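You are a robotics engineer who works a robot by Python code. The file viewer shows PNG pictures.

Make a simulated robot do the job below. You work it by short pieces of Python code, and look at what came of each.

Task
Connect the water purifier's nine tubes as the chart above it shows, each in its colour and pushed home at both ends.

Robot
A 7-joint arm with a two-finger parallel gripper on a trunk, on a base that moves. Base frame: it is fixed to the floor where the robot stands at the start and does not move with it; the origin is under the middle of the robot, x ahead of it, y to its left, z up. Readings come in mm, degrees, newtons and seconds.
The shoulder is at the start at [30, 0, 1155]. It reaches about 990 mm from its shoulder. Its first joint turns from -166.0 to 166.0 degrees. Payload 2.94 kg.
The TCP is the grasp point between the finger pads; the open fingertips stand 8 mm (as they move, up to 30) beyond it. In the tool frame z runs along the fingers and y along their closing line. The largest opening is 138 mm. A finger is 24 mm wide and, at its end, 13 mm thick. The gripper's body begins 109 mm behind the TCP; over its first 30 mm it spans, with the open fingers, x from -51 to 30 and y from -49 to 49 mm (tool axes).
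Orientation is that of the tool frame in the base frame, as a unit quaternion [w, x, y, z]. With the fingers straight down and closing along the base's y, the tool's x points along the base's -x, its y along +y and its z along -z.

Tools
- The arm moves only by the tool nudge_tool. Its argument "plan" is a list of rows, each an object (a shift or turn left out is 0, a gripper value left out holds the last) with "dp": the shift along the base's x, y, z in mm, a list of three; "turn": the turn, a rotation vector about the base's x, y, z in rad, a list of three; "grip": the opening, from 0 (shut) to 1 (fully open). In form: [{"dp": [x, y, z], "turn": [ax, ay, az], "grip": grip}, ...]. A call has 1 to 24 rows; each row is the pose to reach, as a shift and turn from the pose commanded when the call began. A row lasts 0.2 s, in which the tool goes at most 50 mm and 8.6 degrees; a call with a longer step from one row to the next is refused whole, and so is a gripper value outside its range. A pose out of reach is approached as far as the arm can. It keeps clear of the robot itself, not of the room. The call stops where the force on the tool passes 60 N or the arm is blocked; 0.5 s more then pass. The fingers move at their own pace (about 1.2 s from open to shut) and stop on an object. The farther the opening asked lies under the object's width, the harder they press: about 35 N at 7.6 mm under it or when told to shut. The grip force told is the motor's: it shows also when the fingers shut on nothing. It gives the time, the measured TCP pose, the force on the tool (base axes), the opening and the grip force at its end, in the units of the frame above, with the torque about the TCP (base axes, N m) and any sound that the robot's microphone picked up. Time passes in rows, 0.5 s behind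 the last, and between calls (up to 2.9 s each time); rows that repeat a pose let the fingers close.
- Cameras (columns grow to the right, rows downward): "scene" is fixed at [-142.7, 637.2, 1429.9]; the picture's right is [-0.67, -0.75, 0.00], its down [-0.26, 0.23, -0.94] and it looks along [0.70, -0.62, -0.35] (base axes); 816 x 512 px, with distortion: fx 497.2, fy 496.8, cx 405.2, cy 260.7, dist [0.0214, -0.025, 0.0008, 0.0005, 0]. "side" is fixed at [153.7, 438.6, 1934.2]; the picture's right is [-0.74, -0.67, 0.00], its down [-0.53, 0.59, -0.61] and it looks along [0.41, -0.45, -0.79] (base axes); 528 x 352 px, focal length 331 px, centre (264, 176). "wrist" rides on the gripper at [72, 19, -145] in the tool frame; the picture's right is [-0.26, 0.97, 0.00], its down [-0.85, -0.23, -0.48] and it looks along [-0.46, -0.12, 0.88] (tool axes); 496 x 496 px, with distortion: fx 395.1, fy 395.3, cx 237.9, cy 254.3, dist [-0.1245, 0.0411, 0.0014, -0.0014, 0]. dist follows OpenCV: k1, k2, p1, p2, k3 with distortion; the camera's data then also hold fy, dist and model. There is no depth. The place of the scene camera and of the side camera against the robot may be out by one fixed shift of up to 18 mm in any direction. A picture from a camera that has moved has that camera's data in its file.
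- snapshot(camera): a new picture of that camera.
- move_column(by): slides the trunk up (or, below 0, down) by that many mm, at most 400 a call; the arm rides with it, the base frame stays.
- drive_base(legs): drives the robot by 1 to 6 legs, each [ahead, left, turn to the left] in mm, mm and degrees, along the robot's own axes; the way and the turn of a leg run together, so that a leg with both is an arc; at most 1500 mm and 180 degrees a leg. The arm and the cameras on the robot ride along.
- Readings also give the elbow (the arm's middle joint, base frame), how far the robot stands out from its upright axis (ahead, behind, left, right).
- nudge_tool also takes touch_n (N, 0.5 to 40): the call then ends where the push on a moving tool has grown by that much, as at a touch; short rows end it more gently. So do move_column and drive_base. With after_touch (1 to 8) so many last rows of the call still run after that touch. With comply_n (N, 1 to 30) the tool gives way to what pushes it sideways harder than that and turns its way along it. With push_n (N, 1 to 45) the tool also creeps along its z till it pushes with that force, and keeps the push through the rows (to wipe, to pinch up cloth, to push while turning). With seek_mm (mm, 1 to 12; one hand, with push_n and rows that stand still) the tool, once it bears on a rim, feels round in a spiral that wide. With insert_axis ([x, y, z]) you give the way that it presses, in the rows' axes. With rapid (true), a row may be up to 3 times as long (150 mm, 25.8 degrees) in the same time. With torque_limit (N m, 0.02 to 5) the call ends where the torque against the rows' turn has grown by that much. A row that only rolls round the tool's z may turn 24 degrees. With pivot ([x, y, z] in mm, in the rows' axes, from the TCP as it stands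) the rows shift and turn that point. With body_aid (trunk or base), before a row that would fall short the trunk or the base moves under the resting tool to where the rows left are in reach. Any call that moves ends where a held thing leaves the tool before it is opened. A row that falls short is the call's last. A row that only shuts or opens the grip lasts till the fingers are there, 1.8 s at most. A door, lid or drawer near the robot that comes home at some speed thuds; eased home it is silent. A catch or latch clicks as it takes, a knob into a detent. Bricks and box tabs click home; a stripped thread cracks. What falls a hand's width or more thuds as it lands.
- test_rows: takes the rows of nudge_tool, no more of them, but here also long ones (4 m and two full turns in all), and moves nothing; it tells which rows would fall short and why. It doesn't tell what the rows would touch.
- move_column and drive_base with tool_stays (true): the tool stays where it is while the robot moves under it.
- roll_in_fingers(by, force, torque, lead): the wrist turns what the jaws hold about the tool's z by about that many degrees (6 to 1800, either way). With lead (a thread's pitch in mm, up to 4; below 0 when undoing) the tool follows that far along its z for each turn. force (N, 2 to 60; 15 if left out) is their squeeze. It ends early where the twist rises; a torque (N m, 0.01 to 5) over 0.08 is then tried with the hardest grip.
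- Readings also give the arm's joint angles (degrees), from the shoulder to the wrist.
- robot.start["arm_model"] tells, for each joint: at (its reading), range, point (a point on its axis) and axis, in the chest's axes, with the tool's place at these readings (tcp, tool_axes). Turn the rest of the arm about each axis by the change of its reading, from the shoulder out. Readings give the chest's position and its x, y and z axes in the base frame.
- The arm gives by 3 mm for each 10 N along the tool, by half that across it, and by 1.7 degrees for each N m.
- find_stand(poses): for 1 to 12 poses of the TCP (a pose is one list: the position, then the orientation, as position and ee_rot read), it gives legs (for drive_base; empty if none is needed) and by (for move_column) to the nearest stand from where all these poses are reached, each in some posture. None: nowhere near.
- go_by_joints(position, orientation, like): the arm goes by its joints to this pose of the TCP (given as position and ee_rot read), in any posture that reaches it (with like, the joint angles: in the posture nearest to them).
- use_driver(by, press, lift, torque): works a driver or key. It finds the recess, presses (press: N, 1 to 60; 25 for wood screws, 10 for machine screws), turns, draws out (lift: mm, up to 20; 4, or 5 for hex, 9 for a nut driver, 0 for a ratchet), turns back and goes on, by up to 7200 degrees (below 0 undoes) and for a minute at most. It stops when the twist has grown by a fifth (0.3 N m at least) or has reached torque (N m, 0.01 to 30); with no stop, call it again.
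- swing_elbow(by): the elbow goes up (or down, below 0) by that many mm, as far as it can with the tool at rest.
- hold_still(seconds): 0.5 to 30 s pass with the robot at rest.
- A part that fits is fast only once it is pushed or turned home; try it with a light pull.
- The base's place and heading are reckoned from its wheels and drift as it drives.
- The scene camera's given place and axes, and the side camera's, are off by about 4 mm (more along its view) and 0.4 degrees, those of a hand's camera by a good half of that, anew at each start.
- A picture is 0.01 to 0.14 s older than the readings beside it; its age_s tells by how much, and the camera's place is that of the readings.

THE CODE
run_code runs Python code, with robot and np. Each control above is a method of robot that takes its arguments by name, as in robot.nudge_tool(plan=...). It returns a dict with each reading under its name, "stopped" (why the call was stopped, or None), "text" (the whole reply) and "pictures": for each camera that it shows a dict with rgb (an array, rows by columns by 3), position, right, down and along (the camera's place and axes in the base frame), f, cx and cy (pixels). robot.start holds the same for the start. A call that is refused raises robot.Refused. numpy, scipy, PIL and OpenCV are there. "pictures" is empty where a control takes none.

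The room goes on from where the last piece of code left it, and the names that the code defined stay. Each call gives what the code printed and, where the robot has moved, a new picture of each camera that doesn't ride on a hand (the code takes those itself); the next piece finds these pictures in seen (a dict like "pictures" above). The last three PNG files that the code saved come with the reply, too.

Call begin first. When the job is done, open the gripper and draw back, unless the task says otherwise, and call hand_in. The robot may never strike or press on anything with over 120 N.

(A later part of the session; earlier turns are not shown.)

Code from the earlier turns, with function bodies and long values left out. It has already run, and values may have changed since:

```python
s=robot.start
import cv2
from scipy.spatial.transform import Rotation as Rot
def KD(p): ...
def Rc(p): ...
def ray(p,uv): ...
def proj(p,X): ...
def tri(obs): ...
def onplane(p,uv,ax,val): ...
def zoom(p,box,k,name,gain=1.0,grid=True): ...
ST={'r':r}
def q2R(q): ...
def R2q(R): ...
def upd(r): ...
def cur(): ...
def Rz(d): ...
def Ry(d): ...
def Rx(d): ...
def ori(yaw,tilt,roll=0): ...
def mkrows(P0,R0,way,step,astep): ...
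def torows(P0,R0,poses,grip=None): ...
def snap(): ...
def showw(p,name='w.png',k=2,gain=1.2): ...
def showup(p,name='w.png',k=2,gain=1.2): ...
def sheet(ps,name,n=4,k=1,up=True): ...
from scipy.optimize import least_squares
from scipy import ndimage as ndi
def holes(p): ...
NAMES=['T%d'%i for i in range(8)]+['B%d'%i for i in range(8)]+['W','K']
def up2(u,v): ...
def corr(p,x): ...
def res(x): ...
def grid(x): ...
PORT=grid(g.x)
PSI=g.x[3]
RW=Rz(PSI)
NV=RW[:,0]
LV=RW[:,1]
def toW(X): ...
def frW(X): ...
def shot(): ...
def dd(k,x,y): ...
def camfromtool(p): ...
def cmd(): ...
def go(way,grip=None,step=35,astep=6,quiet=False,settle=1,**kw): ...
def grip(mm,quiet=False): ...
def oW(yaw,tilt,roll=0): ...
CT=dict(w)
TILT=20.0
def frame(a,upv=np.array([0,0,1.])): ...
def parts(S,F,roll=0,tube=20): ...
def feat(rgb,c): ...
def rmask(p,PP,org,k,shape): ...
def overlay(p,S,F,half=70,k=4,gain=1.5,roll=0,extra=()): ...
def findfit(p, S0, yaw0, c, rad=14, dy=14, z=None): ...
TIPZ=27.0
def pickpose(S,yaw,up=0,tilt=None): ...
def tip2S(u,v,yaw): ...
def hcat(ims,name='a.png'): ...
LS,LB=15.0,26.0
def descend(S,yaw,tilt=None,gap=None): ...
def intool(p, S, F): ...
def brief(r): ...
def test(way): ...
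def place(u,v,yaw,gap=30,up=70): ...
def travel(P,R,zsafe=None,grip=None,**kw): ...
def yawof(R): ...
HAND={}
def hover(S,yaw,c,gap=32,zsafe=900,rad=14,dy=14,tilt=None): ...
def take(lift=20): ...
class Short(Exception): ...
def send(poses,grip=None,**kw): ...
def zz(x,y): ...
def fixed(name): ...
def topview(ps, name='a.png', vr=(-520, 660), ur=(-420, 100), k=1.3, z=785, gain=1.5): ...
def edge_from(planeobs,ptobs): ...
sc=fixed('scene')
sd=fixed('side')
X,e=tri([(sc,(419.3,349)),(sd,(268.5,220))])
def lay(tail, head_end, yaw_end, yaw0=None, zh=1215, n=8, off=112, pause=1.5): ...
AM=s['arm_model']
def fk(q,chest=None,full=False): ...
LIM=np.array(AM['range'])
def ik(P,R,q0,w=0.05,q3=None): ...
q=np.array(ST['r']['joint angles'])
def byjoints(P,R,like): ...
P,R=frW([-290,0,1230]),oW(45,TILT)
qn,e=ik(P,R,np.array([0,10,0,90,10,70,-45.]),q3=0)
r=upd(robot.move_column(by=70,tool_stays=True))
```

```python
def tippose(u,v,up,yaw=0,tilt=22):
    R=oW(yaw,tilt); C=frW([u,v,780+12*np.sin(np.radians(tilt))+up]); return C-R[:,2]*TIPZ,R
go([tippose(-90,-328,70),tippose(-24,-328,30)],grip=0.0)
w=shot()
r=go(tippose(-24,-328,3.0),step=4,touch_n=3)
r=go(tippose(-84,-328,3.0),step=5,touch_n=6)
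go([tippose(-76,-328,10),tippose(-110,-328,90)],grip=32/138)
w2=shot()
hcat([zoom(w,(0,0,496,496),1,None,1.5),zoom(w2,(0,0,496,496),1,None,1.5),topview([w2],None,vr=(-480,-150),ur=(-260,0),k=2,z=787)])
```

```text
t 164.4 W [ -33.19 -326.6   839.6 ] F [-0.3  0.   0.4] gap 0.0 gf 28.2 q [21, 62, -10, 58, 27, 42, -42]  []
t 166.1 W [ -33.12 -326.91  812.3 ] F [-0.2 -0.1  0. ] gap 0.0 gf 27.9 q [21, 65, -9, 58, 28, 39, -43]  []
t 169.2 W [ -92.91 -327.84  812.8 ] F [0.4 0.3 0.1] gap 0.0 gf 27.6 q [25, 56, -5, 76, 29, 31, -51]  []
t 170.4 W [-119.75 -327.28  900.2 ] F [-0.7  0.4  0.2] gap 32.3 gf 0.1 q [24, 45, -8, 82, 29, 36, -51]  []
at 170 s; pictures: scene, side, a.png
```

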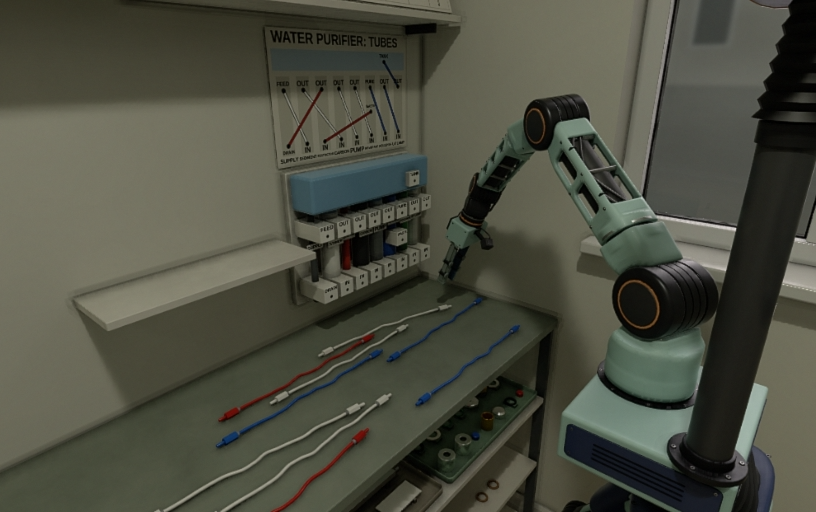

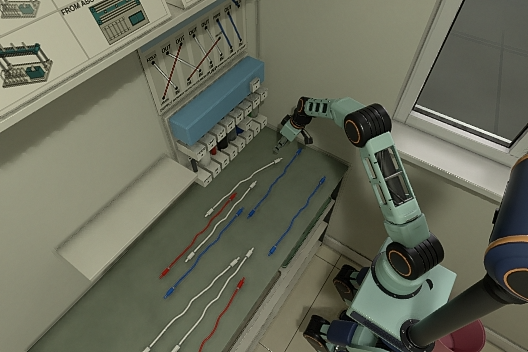

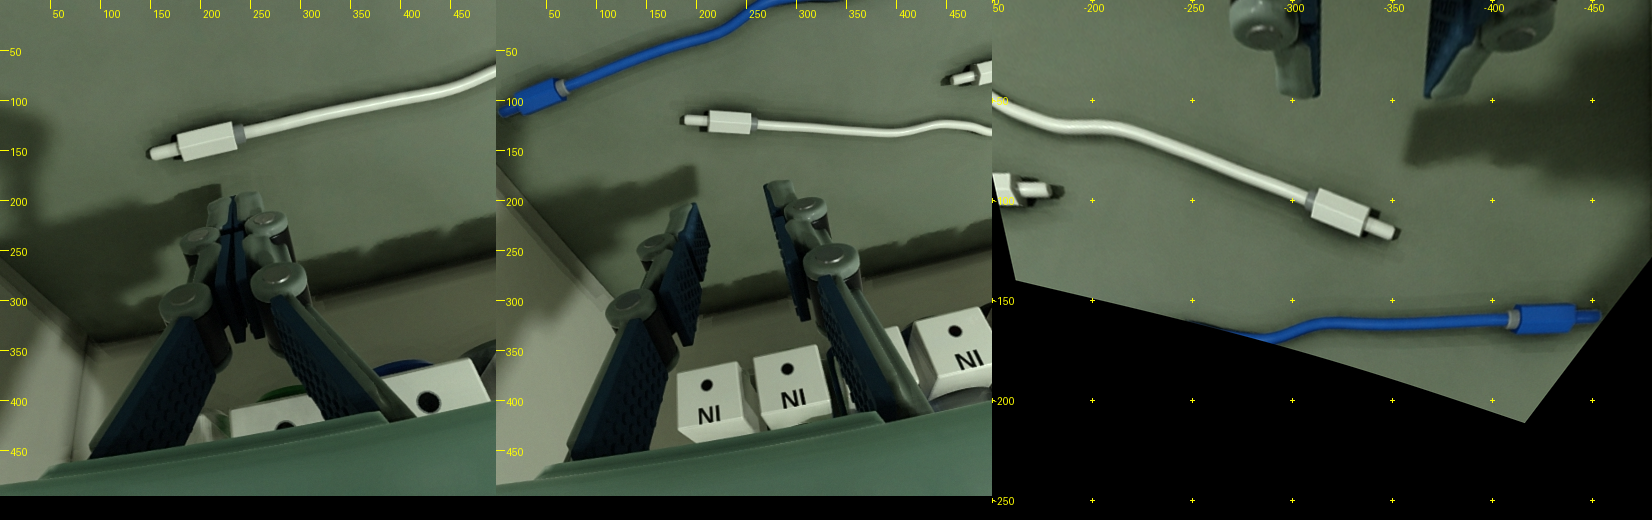

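```python
S,yaw,sc_=findfit(w2,tip2S(-117,-351,-112),-112,'w',8,8); print(toW(S),yaw,sc_)
mid=S-Rz(PSI+yaw)[:,0]*13; S=mid+Rz(PSI-98)[:,0]*13
go((frW([-170,-330,920]),oW(-50,10)))
P,R=pickpose(S,-98,40,10); go([(P+[0,0,40],R),(P,R)],grip=36/138)
HAND.update(S=S,yaw=-98,c='w',tilt=10)
i2=take()
go([(frW([-170,-380,880]),oW(-100,10)),(frW([-230,-370,1000]),oW(-90,10)),(frW([-220,-250,1190]),oW(-60,10))],step=20)
hcat([i2,zoom(fixed('scene'),(280,100,560,440),2,None,1.4)])
```

```text
[-110.75 -335.94  787.  ] -112.0 0.6577276587486267
t 172.7 W [-168.76 -329.06  920.1 ] F [-0.7  0.4  0.2] gap 32.3 gf 0.1 q [5, 46, -33, 80, 25, 51, 7]  []
t 175.0 W [-105.52 -315.17  850.1 ] F [ 0.2 -0.   0.3] gap 36.1 gf 0.0 q [2, 69, -43, 54, 33, 65, 62]  []
t 177.7 W [-106.26 -316.18  811.3 ] F [-0.2  0.1  0.9] gap 36.1 gf 0.1 q [3, 72, -42, 53, 34, 62, 62] STOP:stopped in row 7: the force on the tool changed by as much a []
touch dz 1.8 xy err [-1.43  0.41]
t 179.6 W [-104.93 -315.24  831.7 ] F [ 0.6 -0.2  0.5] gap 14.0 gf 34.4 q [2, 70, -42, 53, 33, 64, 62]  []
t 185.7 W [-218.27 -248.54 1191.8 ] F [-0.6 -0.  -1. ] gap 14.0 gf 34.6 q [-10, 25, -46, 71, 13, 81, 27]  []
at 186 s; pictures: scene, side, a.png
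```

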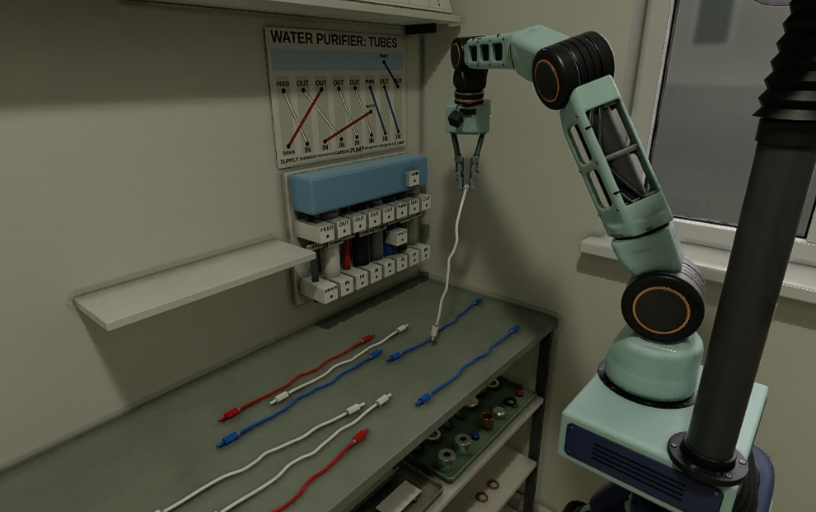

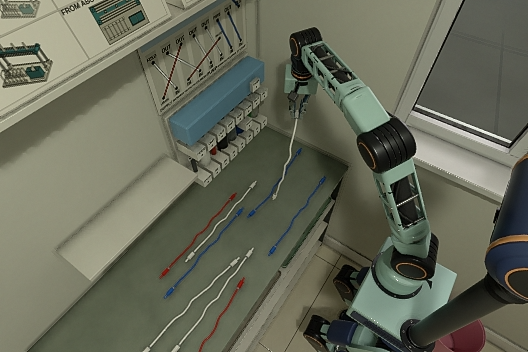

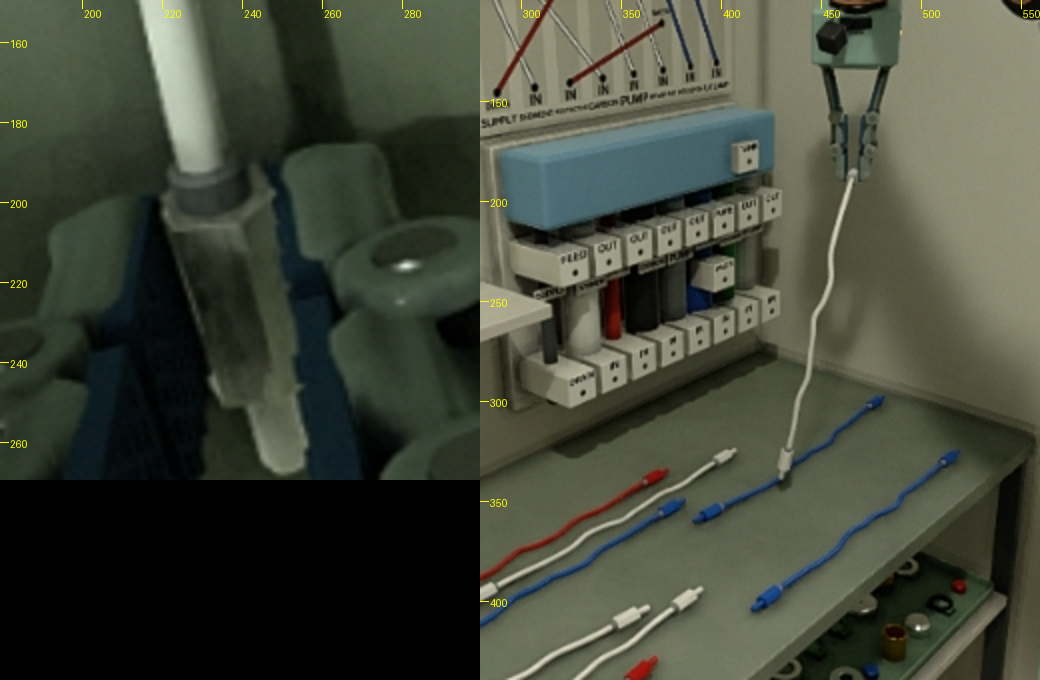

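```python
go((frW([-220,-200,1205]),oW(-40,TILT)))
lay((-172,35),(-165,425,860),90,zh=1200)
place(-163,470,90)
go((frW([-200,350,895]),oW(90,TILT)))
i1=hover(tip2S(-328,-371,-87),-87,'b')
hcat([i1,topview([fixed('side')],None,k=1.0)])
```

```text
t 190.0 W [-217.1 -199.3 1205.4] F [-0.5 -0.2 -1.1] gap 14.0 gf 34.9 q [-23, 11, -43, 86, 1, 66, 20]  []
t 205.4 W [-163.62  427.13  860.6 ] F [0.  0.  0.5] gap 14.0 gf 35.1 q [-38, 63, -9, 52, 30, 56, -71]  []
t 209.0 W [-160.7   445.51  883.3 ] F [-0.3  0.2 -0.3] gap 29.5 gf 0.1 q [-39, 64, -11, 46, 30, 61, -67]  []
t 210.1 W [-198.68  350.52  895.8 ] F [-0.8 -0.3  0.4] gap 29.5 gf 0.0 q [-35, 48, -10, 77, 33, 49, -81]  []
found [-327.06 -353.97  787.  ] -90.0 0.68 moved 2.7 q [-19, 54, -61, 116, 59, 33, 12]
at 218 s; pictures: scene, side, a.png
```

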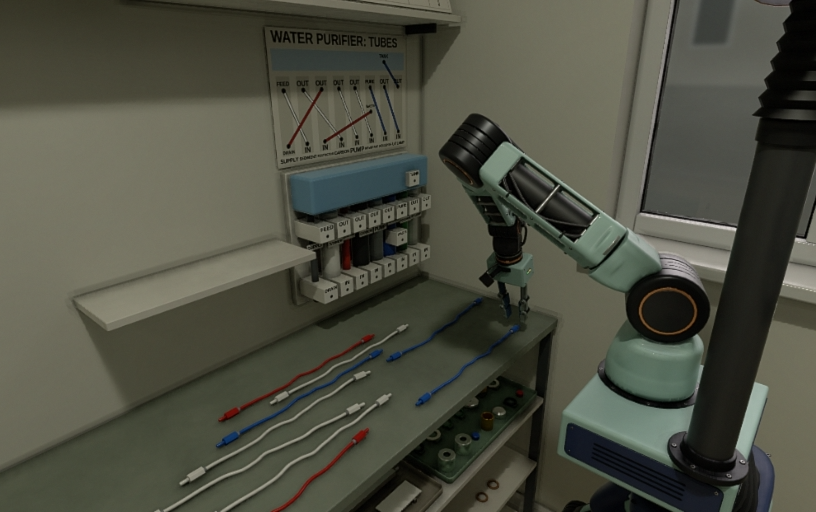

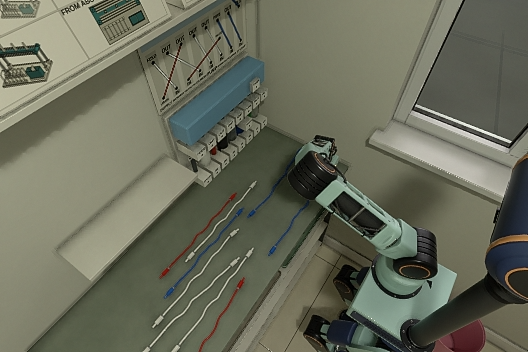

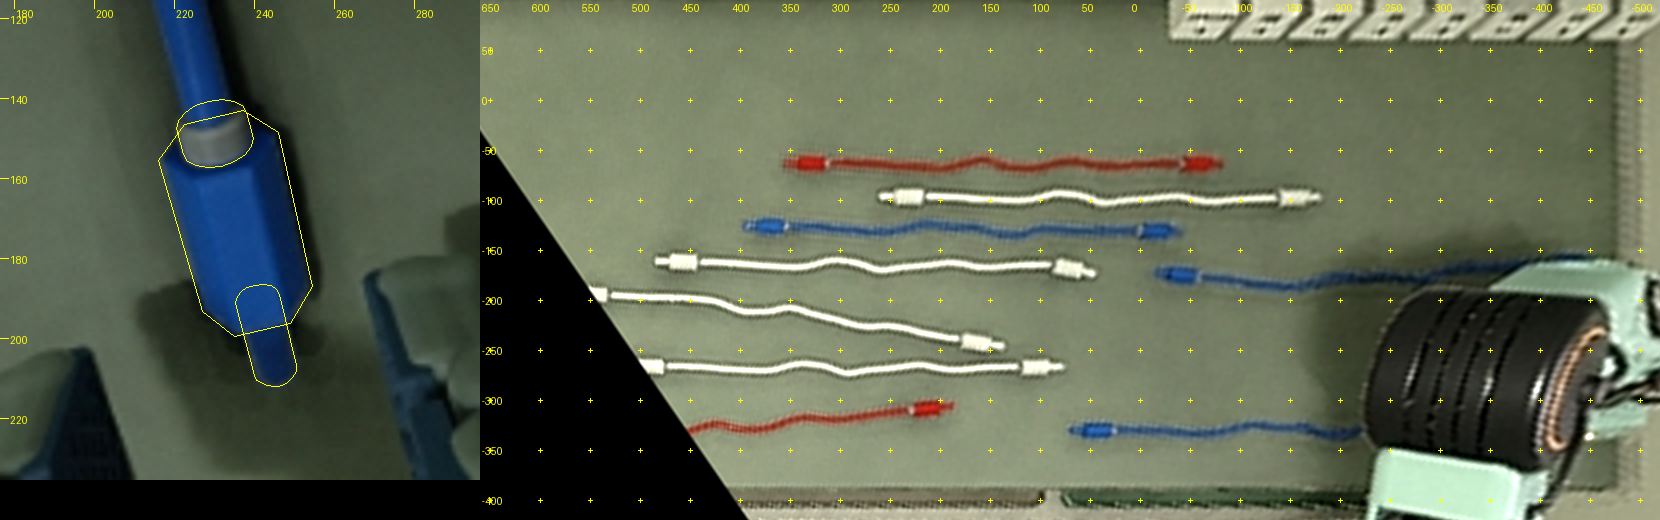

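```python
YMID=-0.5
def take(lift=20):
    S,yaw,c,tilt=HAND['S'],HAND['yaw'],HAND['c'],HAND['tilt']
    r=descend(S,yaw,tilt)
    dz=cur()[0][2]-pickpose(S,yaw,0,tilt)[0][2]
    if dz>3.8: raise Short('early touch')
    if r['stopped']: go((cmd()[0]+[0,0,0.6],cmd()[1]),quiet=True)
    else: go((cmd()[0]+[0,0,4.5],cmd()[1]),quiet=True); print('no touch')
    w=shot(); HAND['w0']=w
    S2,y2,sc=findfit(w,S,yaw,c,3,4); St,Ft=intool(w,S2,Rz(PSI+y2)); print('pre-grip',toW(S2),y2,round(sc,2),'tool',St,Ft[:,0])
    a=Ft[:,0].copy(); a[1]=0; a/=np.linalg.norm(a); St[1]=YMID
    HAND['St']=St; HAND['Ft']=frame(a,np.array([0,0,-1.]))
    r=grip(0,True); HAND['wg']=shot()
    go((cmd()[0]+[0,0,lift],cmd()[1])); w=shot(); HAND['wl']=w
    return inhand(w)
def inhand(w,half=55,k=6,gain=1.8,roll=0,extra=()):
    c=dict(CT); c['rgb']=w['rgb']
    return overlay(c,HAND['St'],HAND['Ft'],half,k,gain,roll,extra)
def descend(S,yaw,tilt=None,gap=None):
    P,R=pickpose(S,yaw,0,tilt)
    go((P+[0,0,9],R),quiet=True,settle=2)
    e=P+[0,0,9]-cur()[0]; e[2]=0
    if np.linalg.norm(e)>1.5: go((cmd()[0]+e*0.7,R),quiet=True)
    poses=mkrows(*cmd(),[(cmd()[0]-[0,0,12],R)],1.5,5)
    r=send(poses,touch_n=2.5)
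    print('touch dz',round(cur()[0][2]-P[2],1),'xy err',(cur()[0]-P)[:2])
    return r
def portpose(n,dist,dv=0,dz=0):
    # tool pose that puts the stem tip dist mm before port n, stem along the wall normal
    R=RW@HAND['Ft'].T; tip=HAND['St']+HAND['Ft'][:,0]*LS
    return PORT[n]-NV*dist+LV*dv+np.array([0,0,dz])-R@tip,R
i2=take()
go([(frW([-315,-340,950]),oW(-85,TILT)),(frW([-250,-250,1190]),oW(-55,TILT))],step=20)
he=toW(portpose('B7',70,0,15)[0]); print(he)
lay((-295,-150),he,0,yaw0=-45,zh=1190)
go(portpose('B7',25),step=10)
w=shot()
hcat([i2,inhand(w),topview([fixed('scene')],None,vr=(-520,100),k=1.0)])
```

```text
touch dz 1.9 xy err [-0.47  0.97]
pre-grip [-326.74 -352.01  787.  ] -90.0 0.62 tool [-13.47  -0.26  30.97] [-0.94 -0.01  0.34]
t 223.0 W [-326.7  -329.11  831.6 ] F [ 0.4 -0.1 -0.5] gap 15.5 gf 34.2 q [-19, 56, -59, 114, 59, 32, 15]  []
t 227.5 W [-248.29 -251.61 1188.9 ] F [-0.4  0.5  0.3] gap 15.5 gf 34.6 q [-42, 31, -89, 89, 28, 70, 9]  []
[-108.17 -378.13  946.45]
t 235.9 W [-106.68 -381.14  945.2 ] F [-0.2 -0.4 -0.6] gap 15.5 gf 34.6 q [11, 54, -42, 67, 54, 59, -60]  []
t 237.3 W [ -63.15 -379.57  931.3 ] F [ 0.3  0.1 -0.2] gap 15.5 gf 34.5 q [13, 62, -41, 54, 53, 61, -53]  []
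at 237 s; pictures: scene, side, a.png
```

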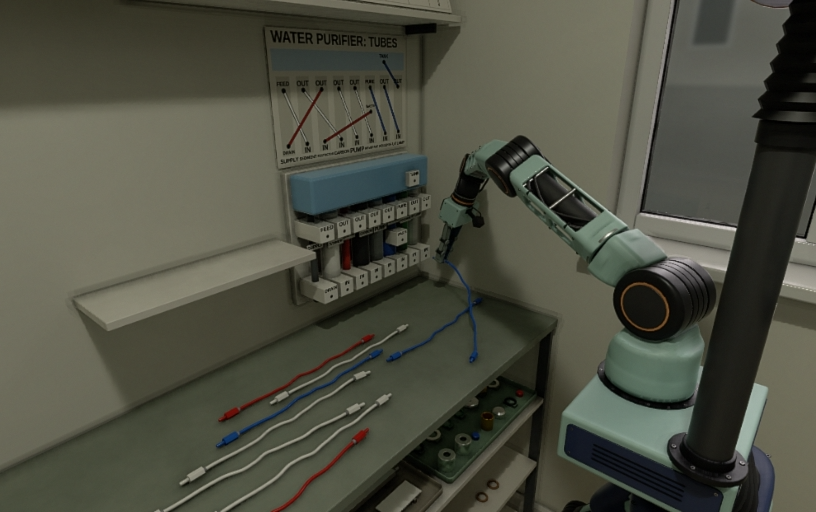

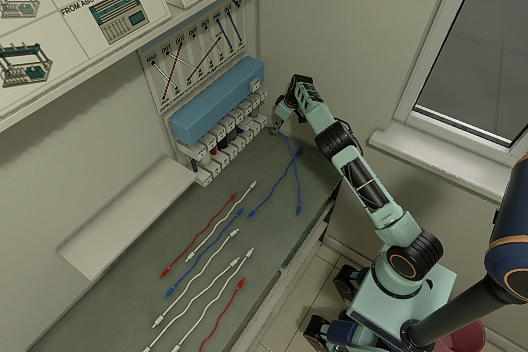

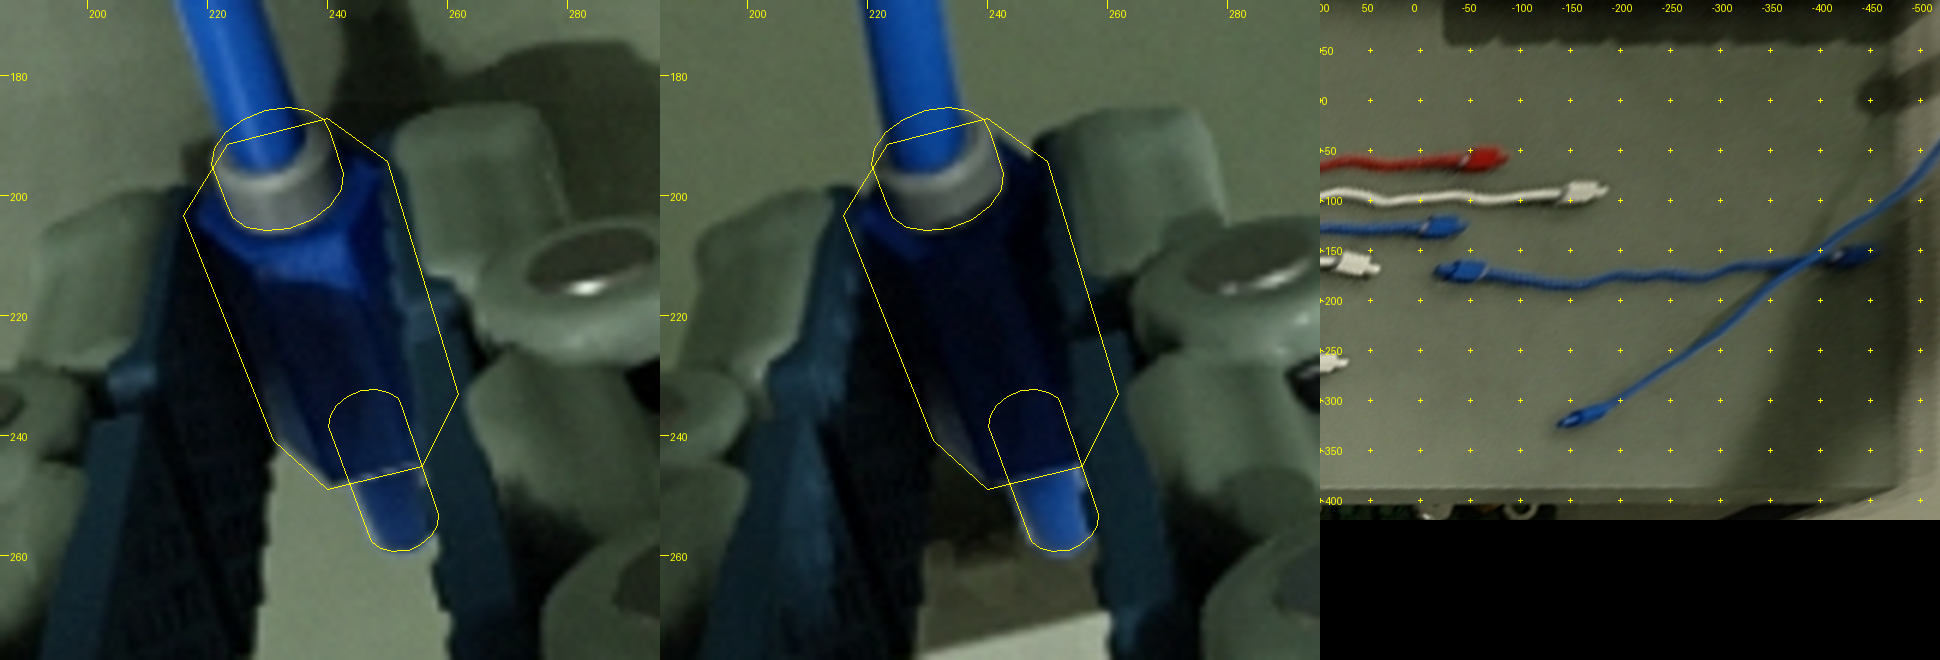

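```python
HAND['St'][1]=YMID=-0.8
def holes2(p,names):
    # local dark-disc search round each predicted hole
    g=cv2.GaussianBlur(p['rgb'].astype(np.float32).mean(2),(0,0),0.6); out=[]
    for n in names:
        X=PORT[n]; c=(X-p['position'])@Rc(p)
        if c[2]<60 or np.hypot(c[0],c[1])/c[2]>0.8: continue
        uv=proj(p,X)[0]
        if not(14<uv[0]<482 and 14<uv[1]<482): continue
        t=np.linspace(0,2*np.pi,24,endpoint=False); circ=np.outer(np.cos(t),LV)+np.outer(np.sin(t),[0,0,1])
        rin=np.vstack([proj(p,X+circ*r_)-uv for r_ in (1.5,2.8)]); rout=proj(p,X+circ*5.6)-uv
        dx,dy=np.meshgrid(np.arange(-9,9.1,1),np.arange(-9,9.1,1)); D=np.c_[dx.ravel(),dy.ravel()]+uv
        def smp(pts): return ndi.map_coordinates(g,[D[:,1,None]+pts[None,:,1],D[:,0,None]+pts[None,:,0]],order=1,mode='nearest')
        a=smp(rin); b=smp(rout); q=(b.min(1)-np.percentile(a,90,axis=1))/b.mean(1); j=q.argmax()
        if q[j]<0.25 or b[j].mean()<25: continue
        c0=D[j]; lo,hi=np.median(a[j]),np.median(b[j])
        M=np.zeros(g.shape,np.uint8); cv2.fillConvexPoly(M,np.round((rout+c0)*16).astype(np.int32),1,8,4)
        wt=np.clip(((hi-g)/(hi-lo)-0.25)*2,0,1)*M; yy,xx=np.mgrid[:496,:496]
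        out.append((n,np.array([(wt*xx).sum(),(wt*yy).sum()])/wt.sum()))
    return out
def locate(w,n):
    H=holes2(w,NAMES)
    def cam(x):
        q=dict(w); q['position']=w['position']+x; return q
    if not H: print('NO HOLES'); return w,H
    d0=np.array([np.linalg.norm(PORT[m]-PORT[n]) for m,_ in H]); wt=1/(1+d0/80)
    f=least_squares(lambda x:np.concatenate([(proj(cam(x),PORT[m])[0]-uv)*k for (m,uv),k in zip(H,wt)]+[x/1.5*0.3]),np.zeros(3),loss='soft_l1')
    print('holes',[m for m,_ in H],'shift',f.x@RW,'rms',np.sqrt(np.mean(f.fun[:-3]**2)).round(2))
    return cam(f.x),H
def tiperr(n):
    w=shot(); wc,H=locate(w,n)
    M=Rc(wc)@Rc(CT).T; tip=wc['position']+M@(HAND['St']+HAND['Ft'][:,0]*LS-CT['position']); a=M@HAND['Ft'][:,0]
    e=(tip-PORT[n])@RW; print('tip rel. port',e,'axis',a@RW)
    HAND['wc']=wc; HAND['e']=e
    ex=[CT['position']+M.T@(PORT[n]-wc['position'])]
    return e,inhand(w,60,5,1.8,HAND.get('roll',0),ex)
e,i1=tiperr('B7')
go((cmd()[0]+RW@(np.array([-7,0,0])-e),cmd()[1]),step=5,settle=2,touch_n=4)
e,i2=tiperr('B7')
hcat([i1,i2,zoom(HAND['wc'],(0,0,496,496),1,None,1.5)])
```

```text
holes ['B5', 'B6'] shift [-1.    0.1  -0.76] rms 0.05
tip rel. port [-25.49  -1.06  -1.25] axis [ 1. -0.  0.]
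t 238.7 W [ -44.72 -376.55  931.8 ] F [0.3 0.2 0.1] gap 15.5 gf 35.0 q [15, 64, -40, 47, 52, 64, -49]  []
holes ['B5', 'B6'] shift [-1.34  0.41 -0.69] rms 0.07
tip rel. port [-7.09  0.27 -0.08] axis [ 1. -0.  0.]
at 239 s; pictures: scene, side, a.png
```

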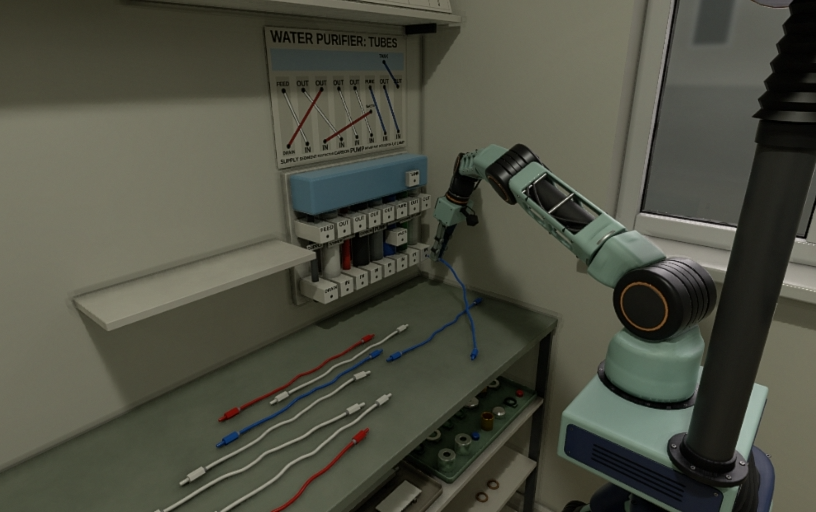

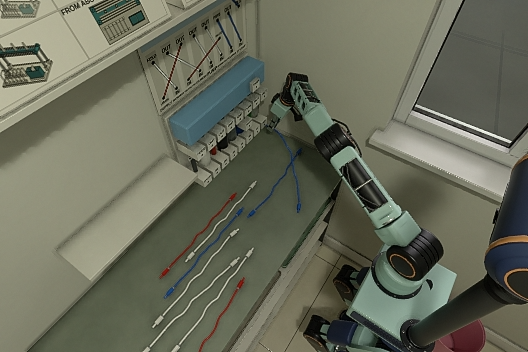

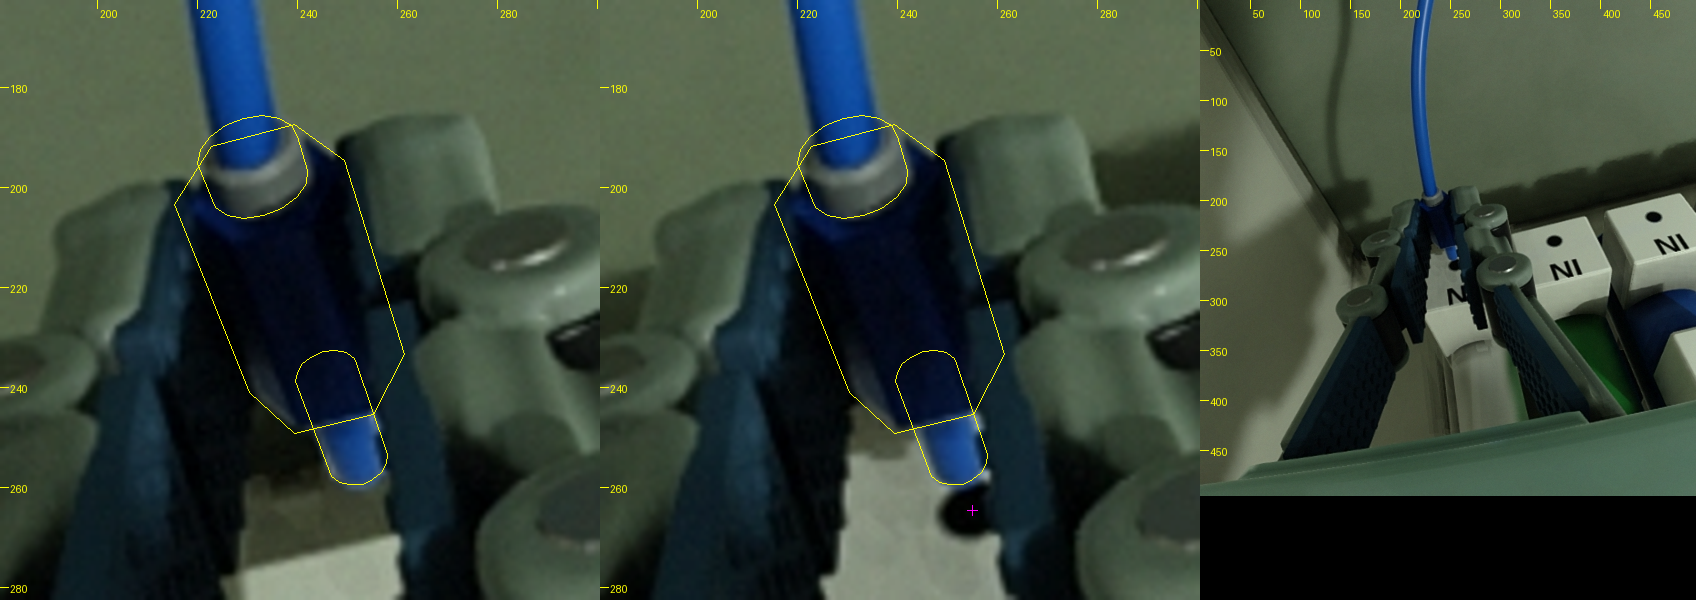

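```python
def adv(d,tn,step=1.0):
    P,R=cmd(); r=send(mkrows(P,R,[(P+NV*d,R)],step,5),touch_n=tn); return r
u0=toW(cur()[0])[0]-e[0]
for i in range(9):
    r=adv(2.5,6); print('depth',round(toW(cur()[0])[0]-u0,1),end=' '); brief(r)
    if r['stopped'] or np.array(r['force'])@NV<-6: break
e,i2=tiperr('B7'); hcat([i2])
```

```text
depth -3.8 t 239.7 W [ -41.41 -377.47  932.3 ] F [-0.1 -0.9 -1. ] gap 15.5 gf 34.7 q [15, 65, -40, 45, 52, 64, -49]  []
depth -1.3 t 240.6 W [ -38.98 -377.38  932.  ] F [ 0.7 -0.4  0. ] gap 15.5 gf 34.8 q [15, 66, -40, 44, 52, 64, -48]  []
depth 2.1 t 241.6 W [ -35.5  -376.91  931.7 ] F [-0.7  0.2 -0.3] gap 15.5 gf 34.6 q [16, 66, -40, 43, 52, 65, -47]  []
depth 3.5 t 242.6 W [ -34.17 -377.58  932.9 ] F [-2.3  2.2 -0.2] gap 15.5 gf 34.8 q [16, 67, -40, 41, 52, 65, -47]  []
depth 3.8 t 243.4 W [ -33.82 -378.83  932.6 ] F [-3.1  2.  -0.9] gap 15.5 gf 34.0 q [16, 67, -40, 40, 52, 66, -46]  []
depth 7.8 t 244.4 W [ -29.84 -377.62  931.6 ] F [-3.2  1.3  0.5] gap 15.5 gf 35.3 q [17, 68, -40, 38, 52, 67, -45]  []
depth 8.6 t 245.3 W [ -29.07 -377.92  932.9 ] F [-4.3  1.4  0.4] gap 15.5 gf 35.2 q [17, 69, -40, 37, 52, 67, -45]  []
depth 9.5 t 246.2 W [ -28.12 -378.34  931.1 ] F [-8.3  3.2  1. ] gap 15.5 gf 34.6 q [18, 69, -40, 35, 51, 68, -44]  []
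holes ['B5', 'B6'] shift [-0.72 -0.7  -0.95] rms 0.03
tip rel. port [9.51 0.02 0.04] axis [ 1.    0.   -0.01]
at 246 s; pictures: scene, side, a.png
```

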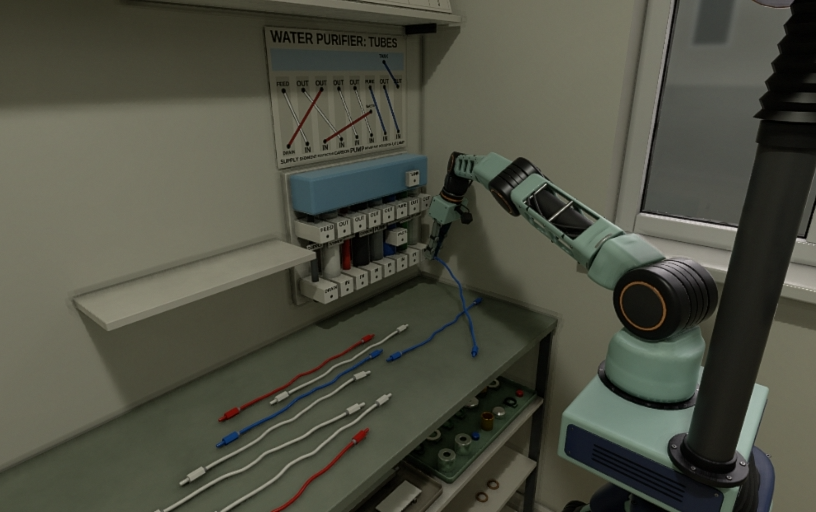

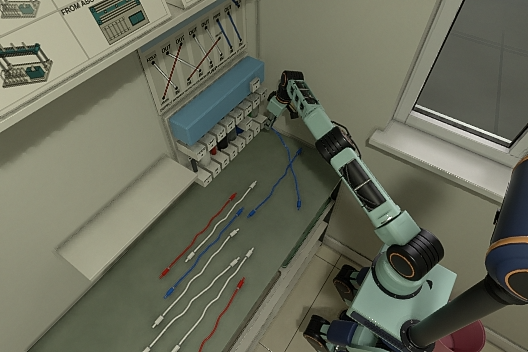

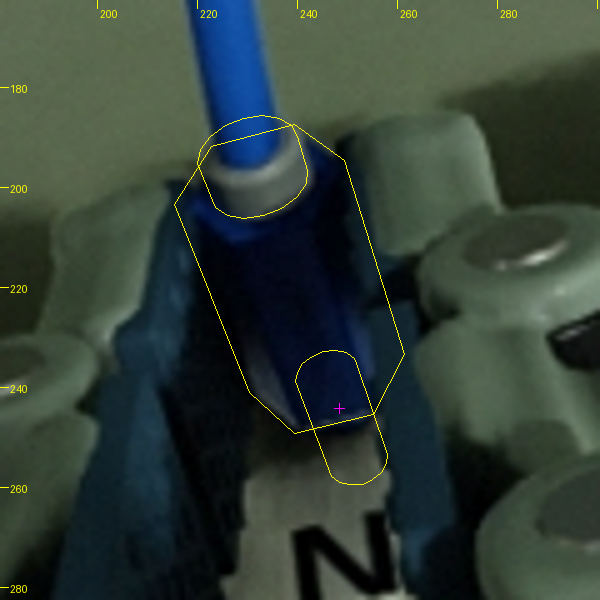

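```python
go((cmd()[0]+LV*0.5,cmd()[1]),quiet=True)
for i in range(9):
    r=adv(1.5,12); print('depth',round(toW(cur()[0])[0]-u0,1),r['torque'],end=' '); brief(r)
    if r['stopped'] or np.array(r['force'])@NV<-24: break
e,i2=tiperr('B7'); hcat([i2,zoom(fixed('side'),(240,90,310,150),10,None,1.4)])
```

```text
depth 10.4 [0.04, 0.18, 0.08] t 247.4 W [ -27.22 -378.46  932.  ] F [-10.    1.4   1.4] gap 15.5 gf 34.5 q [18, 70, -40, 34, 51, 68, -43]  []
depth 10.4 [0.1, 0.27, 0.11] t 248.0 W [ -27.22 -378.46  932.7 ] F [-11.7   3.1   2. ] gap 15.5 gf 34.4 q [18, 70, -41, 33, 51, 69, -43]  []
depth 10.8 [0.03, 0.35, 0.08] t 248.8 W [ -26.83 -378.51  932.8 ] F [-13.6   3.6  -0.2] gap 15.5 gf 34.8 q [18, 70, -41, 32, 51, 69, -42]  []
depth 15.9 [0.04, 0.19, 0.04] t 249.5 W [ -21.77 -377.53  932.9 ] F [-9.7  2.6  2.1] gap 15.5 gf 34.7 q [19, 71, -41, 31, 51, 69, -42]  [('heard', 'snap')]
depth 16.0 [0.02, 0.25, 0.09] t 250.2 W [ -21.67 -377.54  932.9 ] F [-10.9   2.1   0.5] gap 15.5 gf 35.1 q [19, 71, -41, 30, 51, 70, -42]  []
depth 16.2 [0.01, 0.34, 0.08] t 251.0 W [ -21.48 -377.67  932.9 ] F [-15.5   2.9   0.1] gap 15.5 gf 34.8 q [19, 72, -41, 29, 51, 70, -41]  []
depth 16.3 [0.04, 0.38, 0.1] t 251.6 W [ -21.38 -377.68  933.  ] F [-16.5   3.3   0.2] gap 15.5 gf 35.0 q [20, 72, -41, 27, 51, 71, -40]  []
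depth 15.1 [0.07, 0.55, 0.1] t 252.4 W [ -22.56 -378.24  931.9 ] F [-22.3   5.8   1.9] gap 15.5 gf 35.0 q [21, 74, -41, 24, 51, 73, -39]  []
depth 15.3 [0.06, 0.63, 0.06] t 253.0 W [ -22.36 -378.26  931.9 ] F [-22.9   4.8   1.3] gap 15.5 gf 35.0 q [21, 74, -41, 23, 51, 73, -38]  []
holes ['B5', 'B6'] shift [-1.41  0.23 -1.05] rms 0.03
tip rel. port [15.28 -0.38 -0.76] axis [ 1.   -0.   -0.03]
at 253 s; pictures: scene, side, a.png
```

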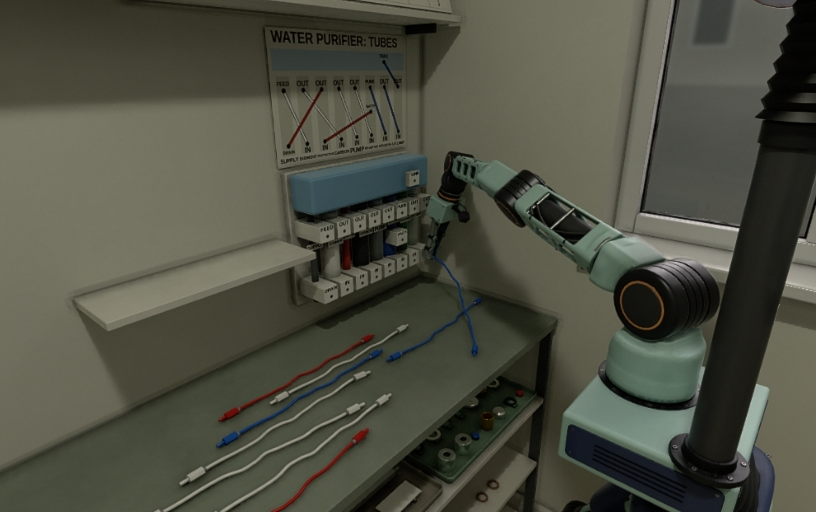

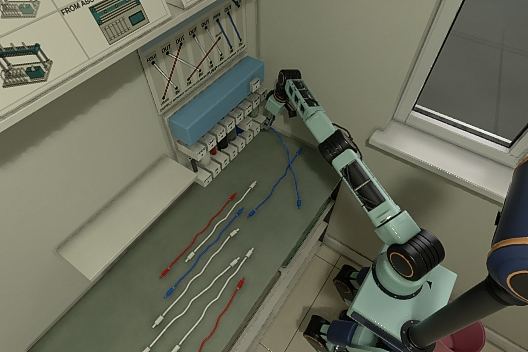

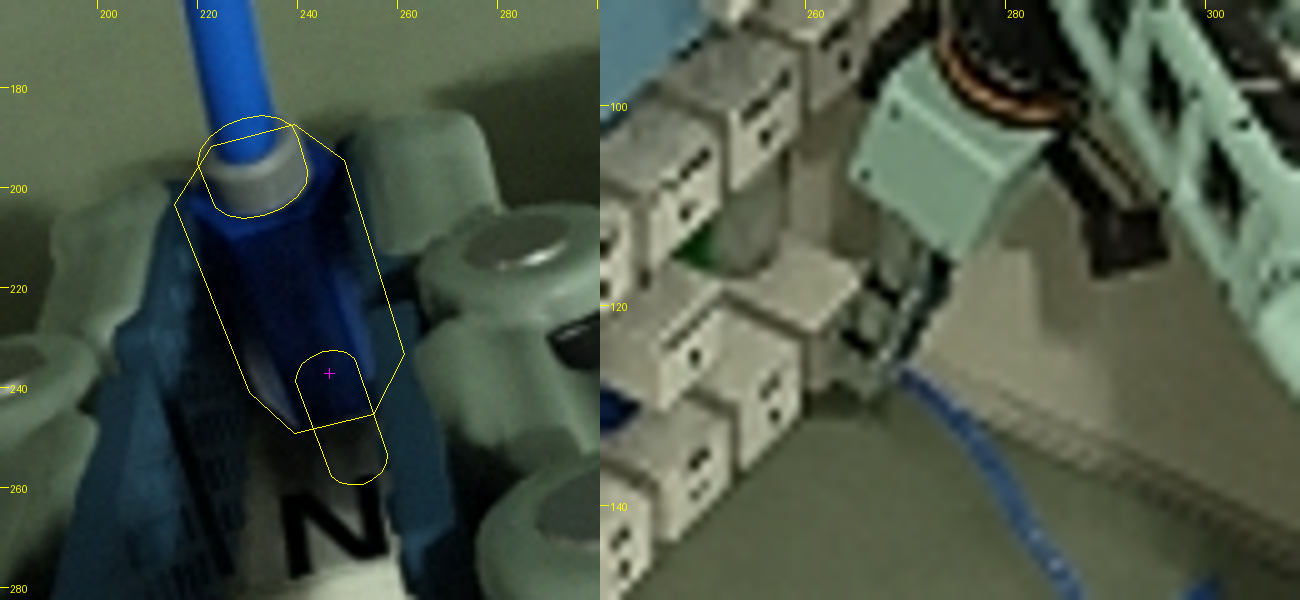

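```python
def force():
    r=upd(robot.hold_still(seconds=0.6)); return np.array(r.get('mean force',r['force']))@RW
def unload(target=np.zeros(3),it=4):
    for i in range(it):
        F=force()-target
        if np.abs(F).max()<1.0: break
        go((cmd()[0]+RW@(F*np.array([0.4,0.25,0.25])),cmd()[1]),step=2,quiet=True)
    return F+target
def finish(n):
    F=unload(); ua=toW(cur()[0])[0]
    F2=unload(np.array([5.5,0,0]),2); F2=force(); ub=toW(cur()[0])[0]
    print('unloaded',F,'pull',F2,'moved',round(ub-ua,1))
    if F2[0]<3 or ub-ua<-2.5: raise Short('not fast')
    go((cmd()[0]+NV*F2[0]*0.55,cmd()[1]),step=2,quiet=True); print('F',force())
    grip(30,True)
    P,R=cmd(); r=go([(P-R[:,2]*30-NV*3,R),(P-R[:,2]*60-NV*40,R)],step=10)
    w=shot(); wc,H=locate(w,n)
    return overlay(wc,PORT[n],RW,60,5,1.8)
i1=finish('B7')
hcat([i1,zoom(fixed('scene'),(380,200,520,380),4,None,1.4)])
```

```text
unloaded [-1.99 -1.79 -0.1 ] pull [ 4.69 -1.36 -0.28] moved -0.2
F [0.31 0.03 0.46]
t 265.6 W [ -82.11 -378.89  988.2 ] F [ 0.5 -0.7 -0.7] gap 29.5 gf 0.0 q [12, 56, -43, 57, 52, 65, -54]  []
holes ['B5', 'W'] shift [-1.19  0.83 -0.86] rms 0.04
at 266 s; pictures: scene, side, a.png
```

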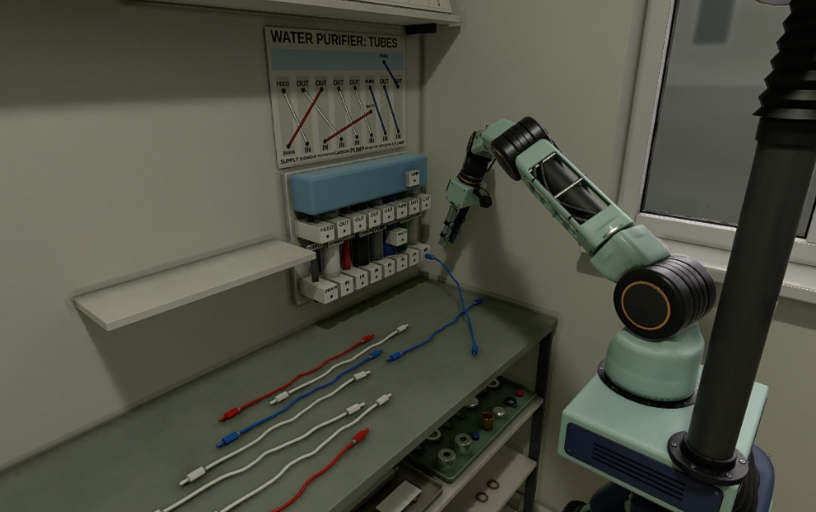

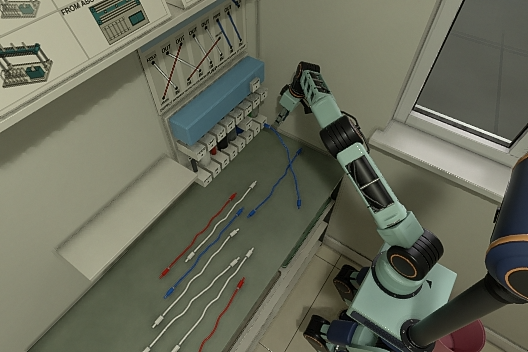

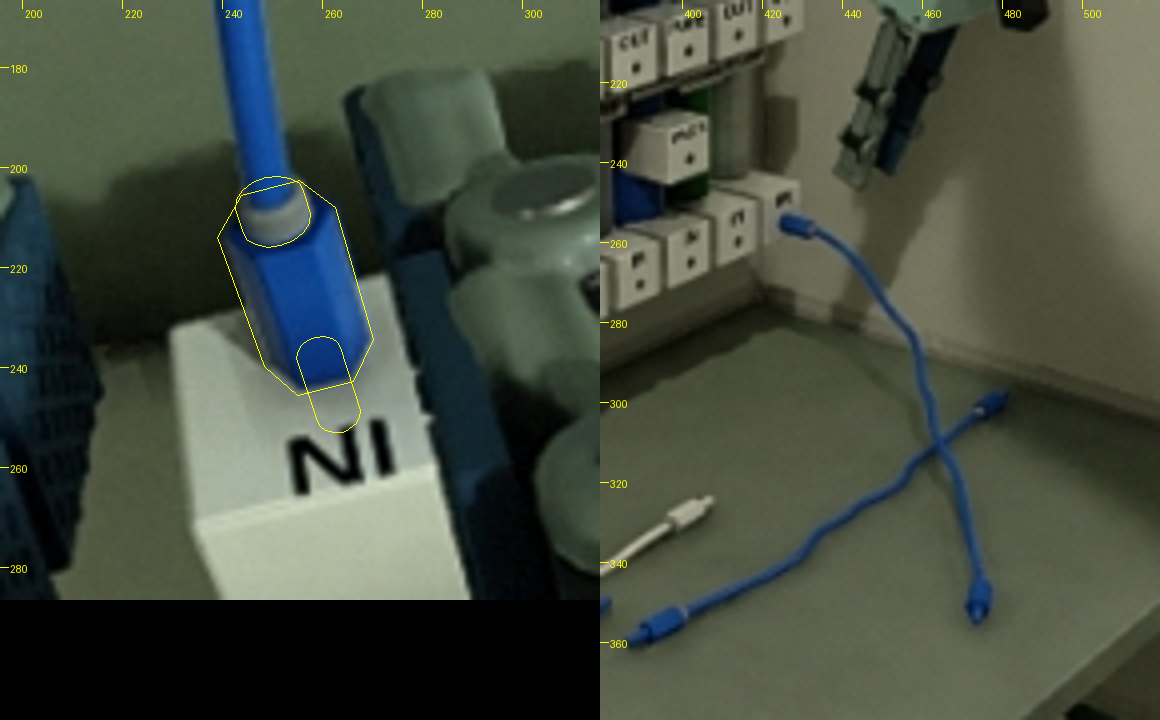

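```python
go((frW([-150,-350,1000]),oW(0,TILT)),quiet=True)
i1=hover(tip2S(-173,-13,90),90,'b')
assert HAND['sc']>0.4
i2=take()
go([(frW([-185,160,870]),oW(90,TILT)),(frW([-210,150,1000]),oW(85,TILT)),(frW([-215,40,1190]),oW(70,TILT))],step=20)
def bring(n,tail,yaw0=-45):
    he=toW(portpose(n,70,0,15)[0])
    lay(tail,he,0,yaw0=yaw0,zh=1190)
    go(portpose(n,22),step=10,quiet=True)
    return align(n)
def align(n):
    e,i1=tiperr(n)
    go((cmd()[0]+RW@(np.array([-7,0.3,0])-e),cmd()[1]),step=5,settle=2,touch_n=4,quiet=True)
    e,i2=tiperr(n)
    return i2
i3=bring('B6',(-295,-96))
hcat([i1,i2,i3])
```

```text
found [-172.61  -25.73  787.  ] 84.5 0.66 moved 2.3 q [-3, 49, -21, 87, 42, 58, -129]
touch dz 1.5 xy err [-1.36  0.65]
pre-grip [-171.44  -27.71  787.  ] 84.0 0.61 tool [-13.37  -0.96  31.29] [-0.94 -0.    0.34]
t 276.7 W [-174.74  -49.52  832.2 ] F [ 0.7 -0.9  0.4] gap 15.0 gf 34.9 q [-3, 49, -19, 91, 45, 53, -126]  []
t 283.5 W [-215.32   40.26 1188.6 ] F [-0.1 -0.6 -0.1] gap 15.0 gf 34.9 q [-24, 15, -32, 82, 28, 80, -81]  []
t 295.7 W [-108.4  -325.18  946.7 ] F [-0.   0.1 -0.3] gap 15.0 gf 34.7 q [15, 45, -23, 76, 36, 47, -51]  []
holes ['B4', 'B5'] shift [-0.57  0.89 -0.42] rms 0.05
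tip rel. port [-22.28   0.36  -0.67] axis [1. 0. 0.]
holes ['B4', 'B5', 'W'] shift [-0.31  0.38 -1.74] rms 0.3
tip rel. port [-5.59  0.29 -0.82] axis [1. 0. 0.]
at 299 s; pictures: scene, side, a.png
```

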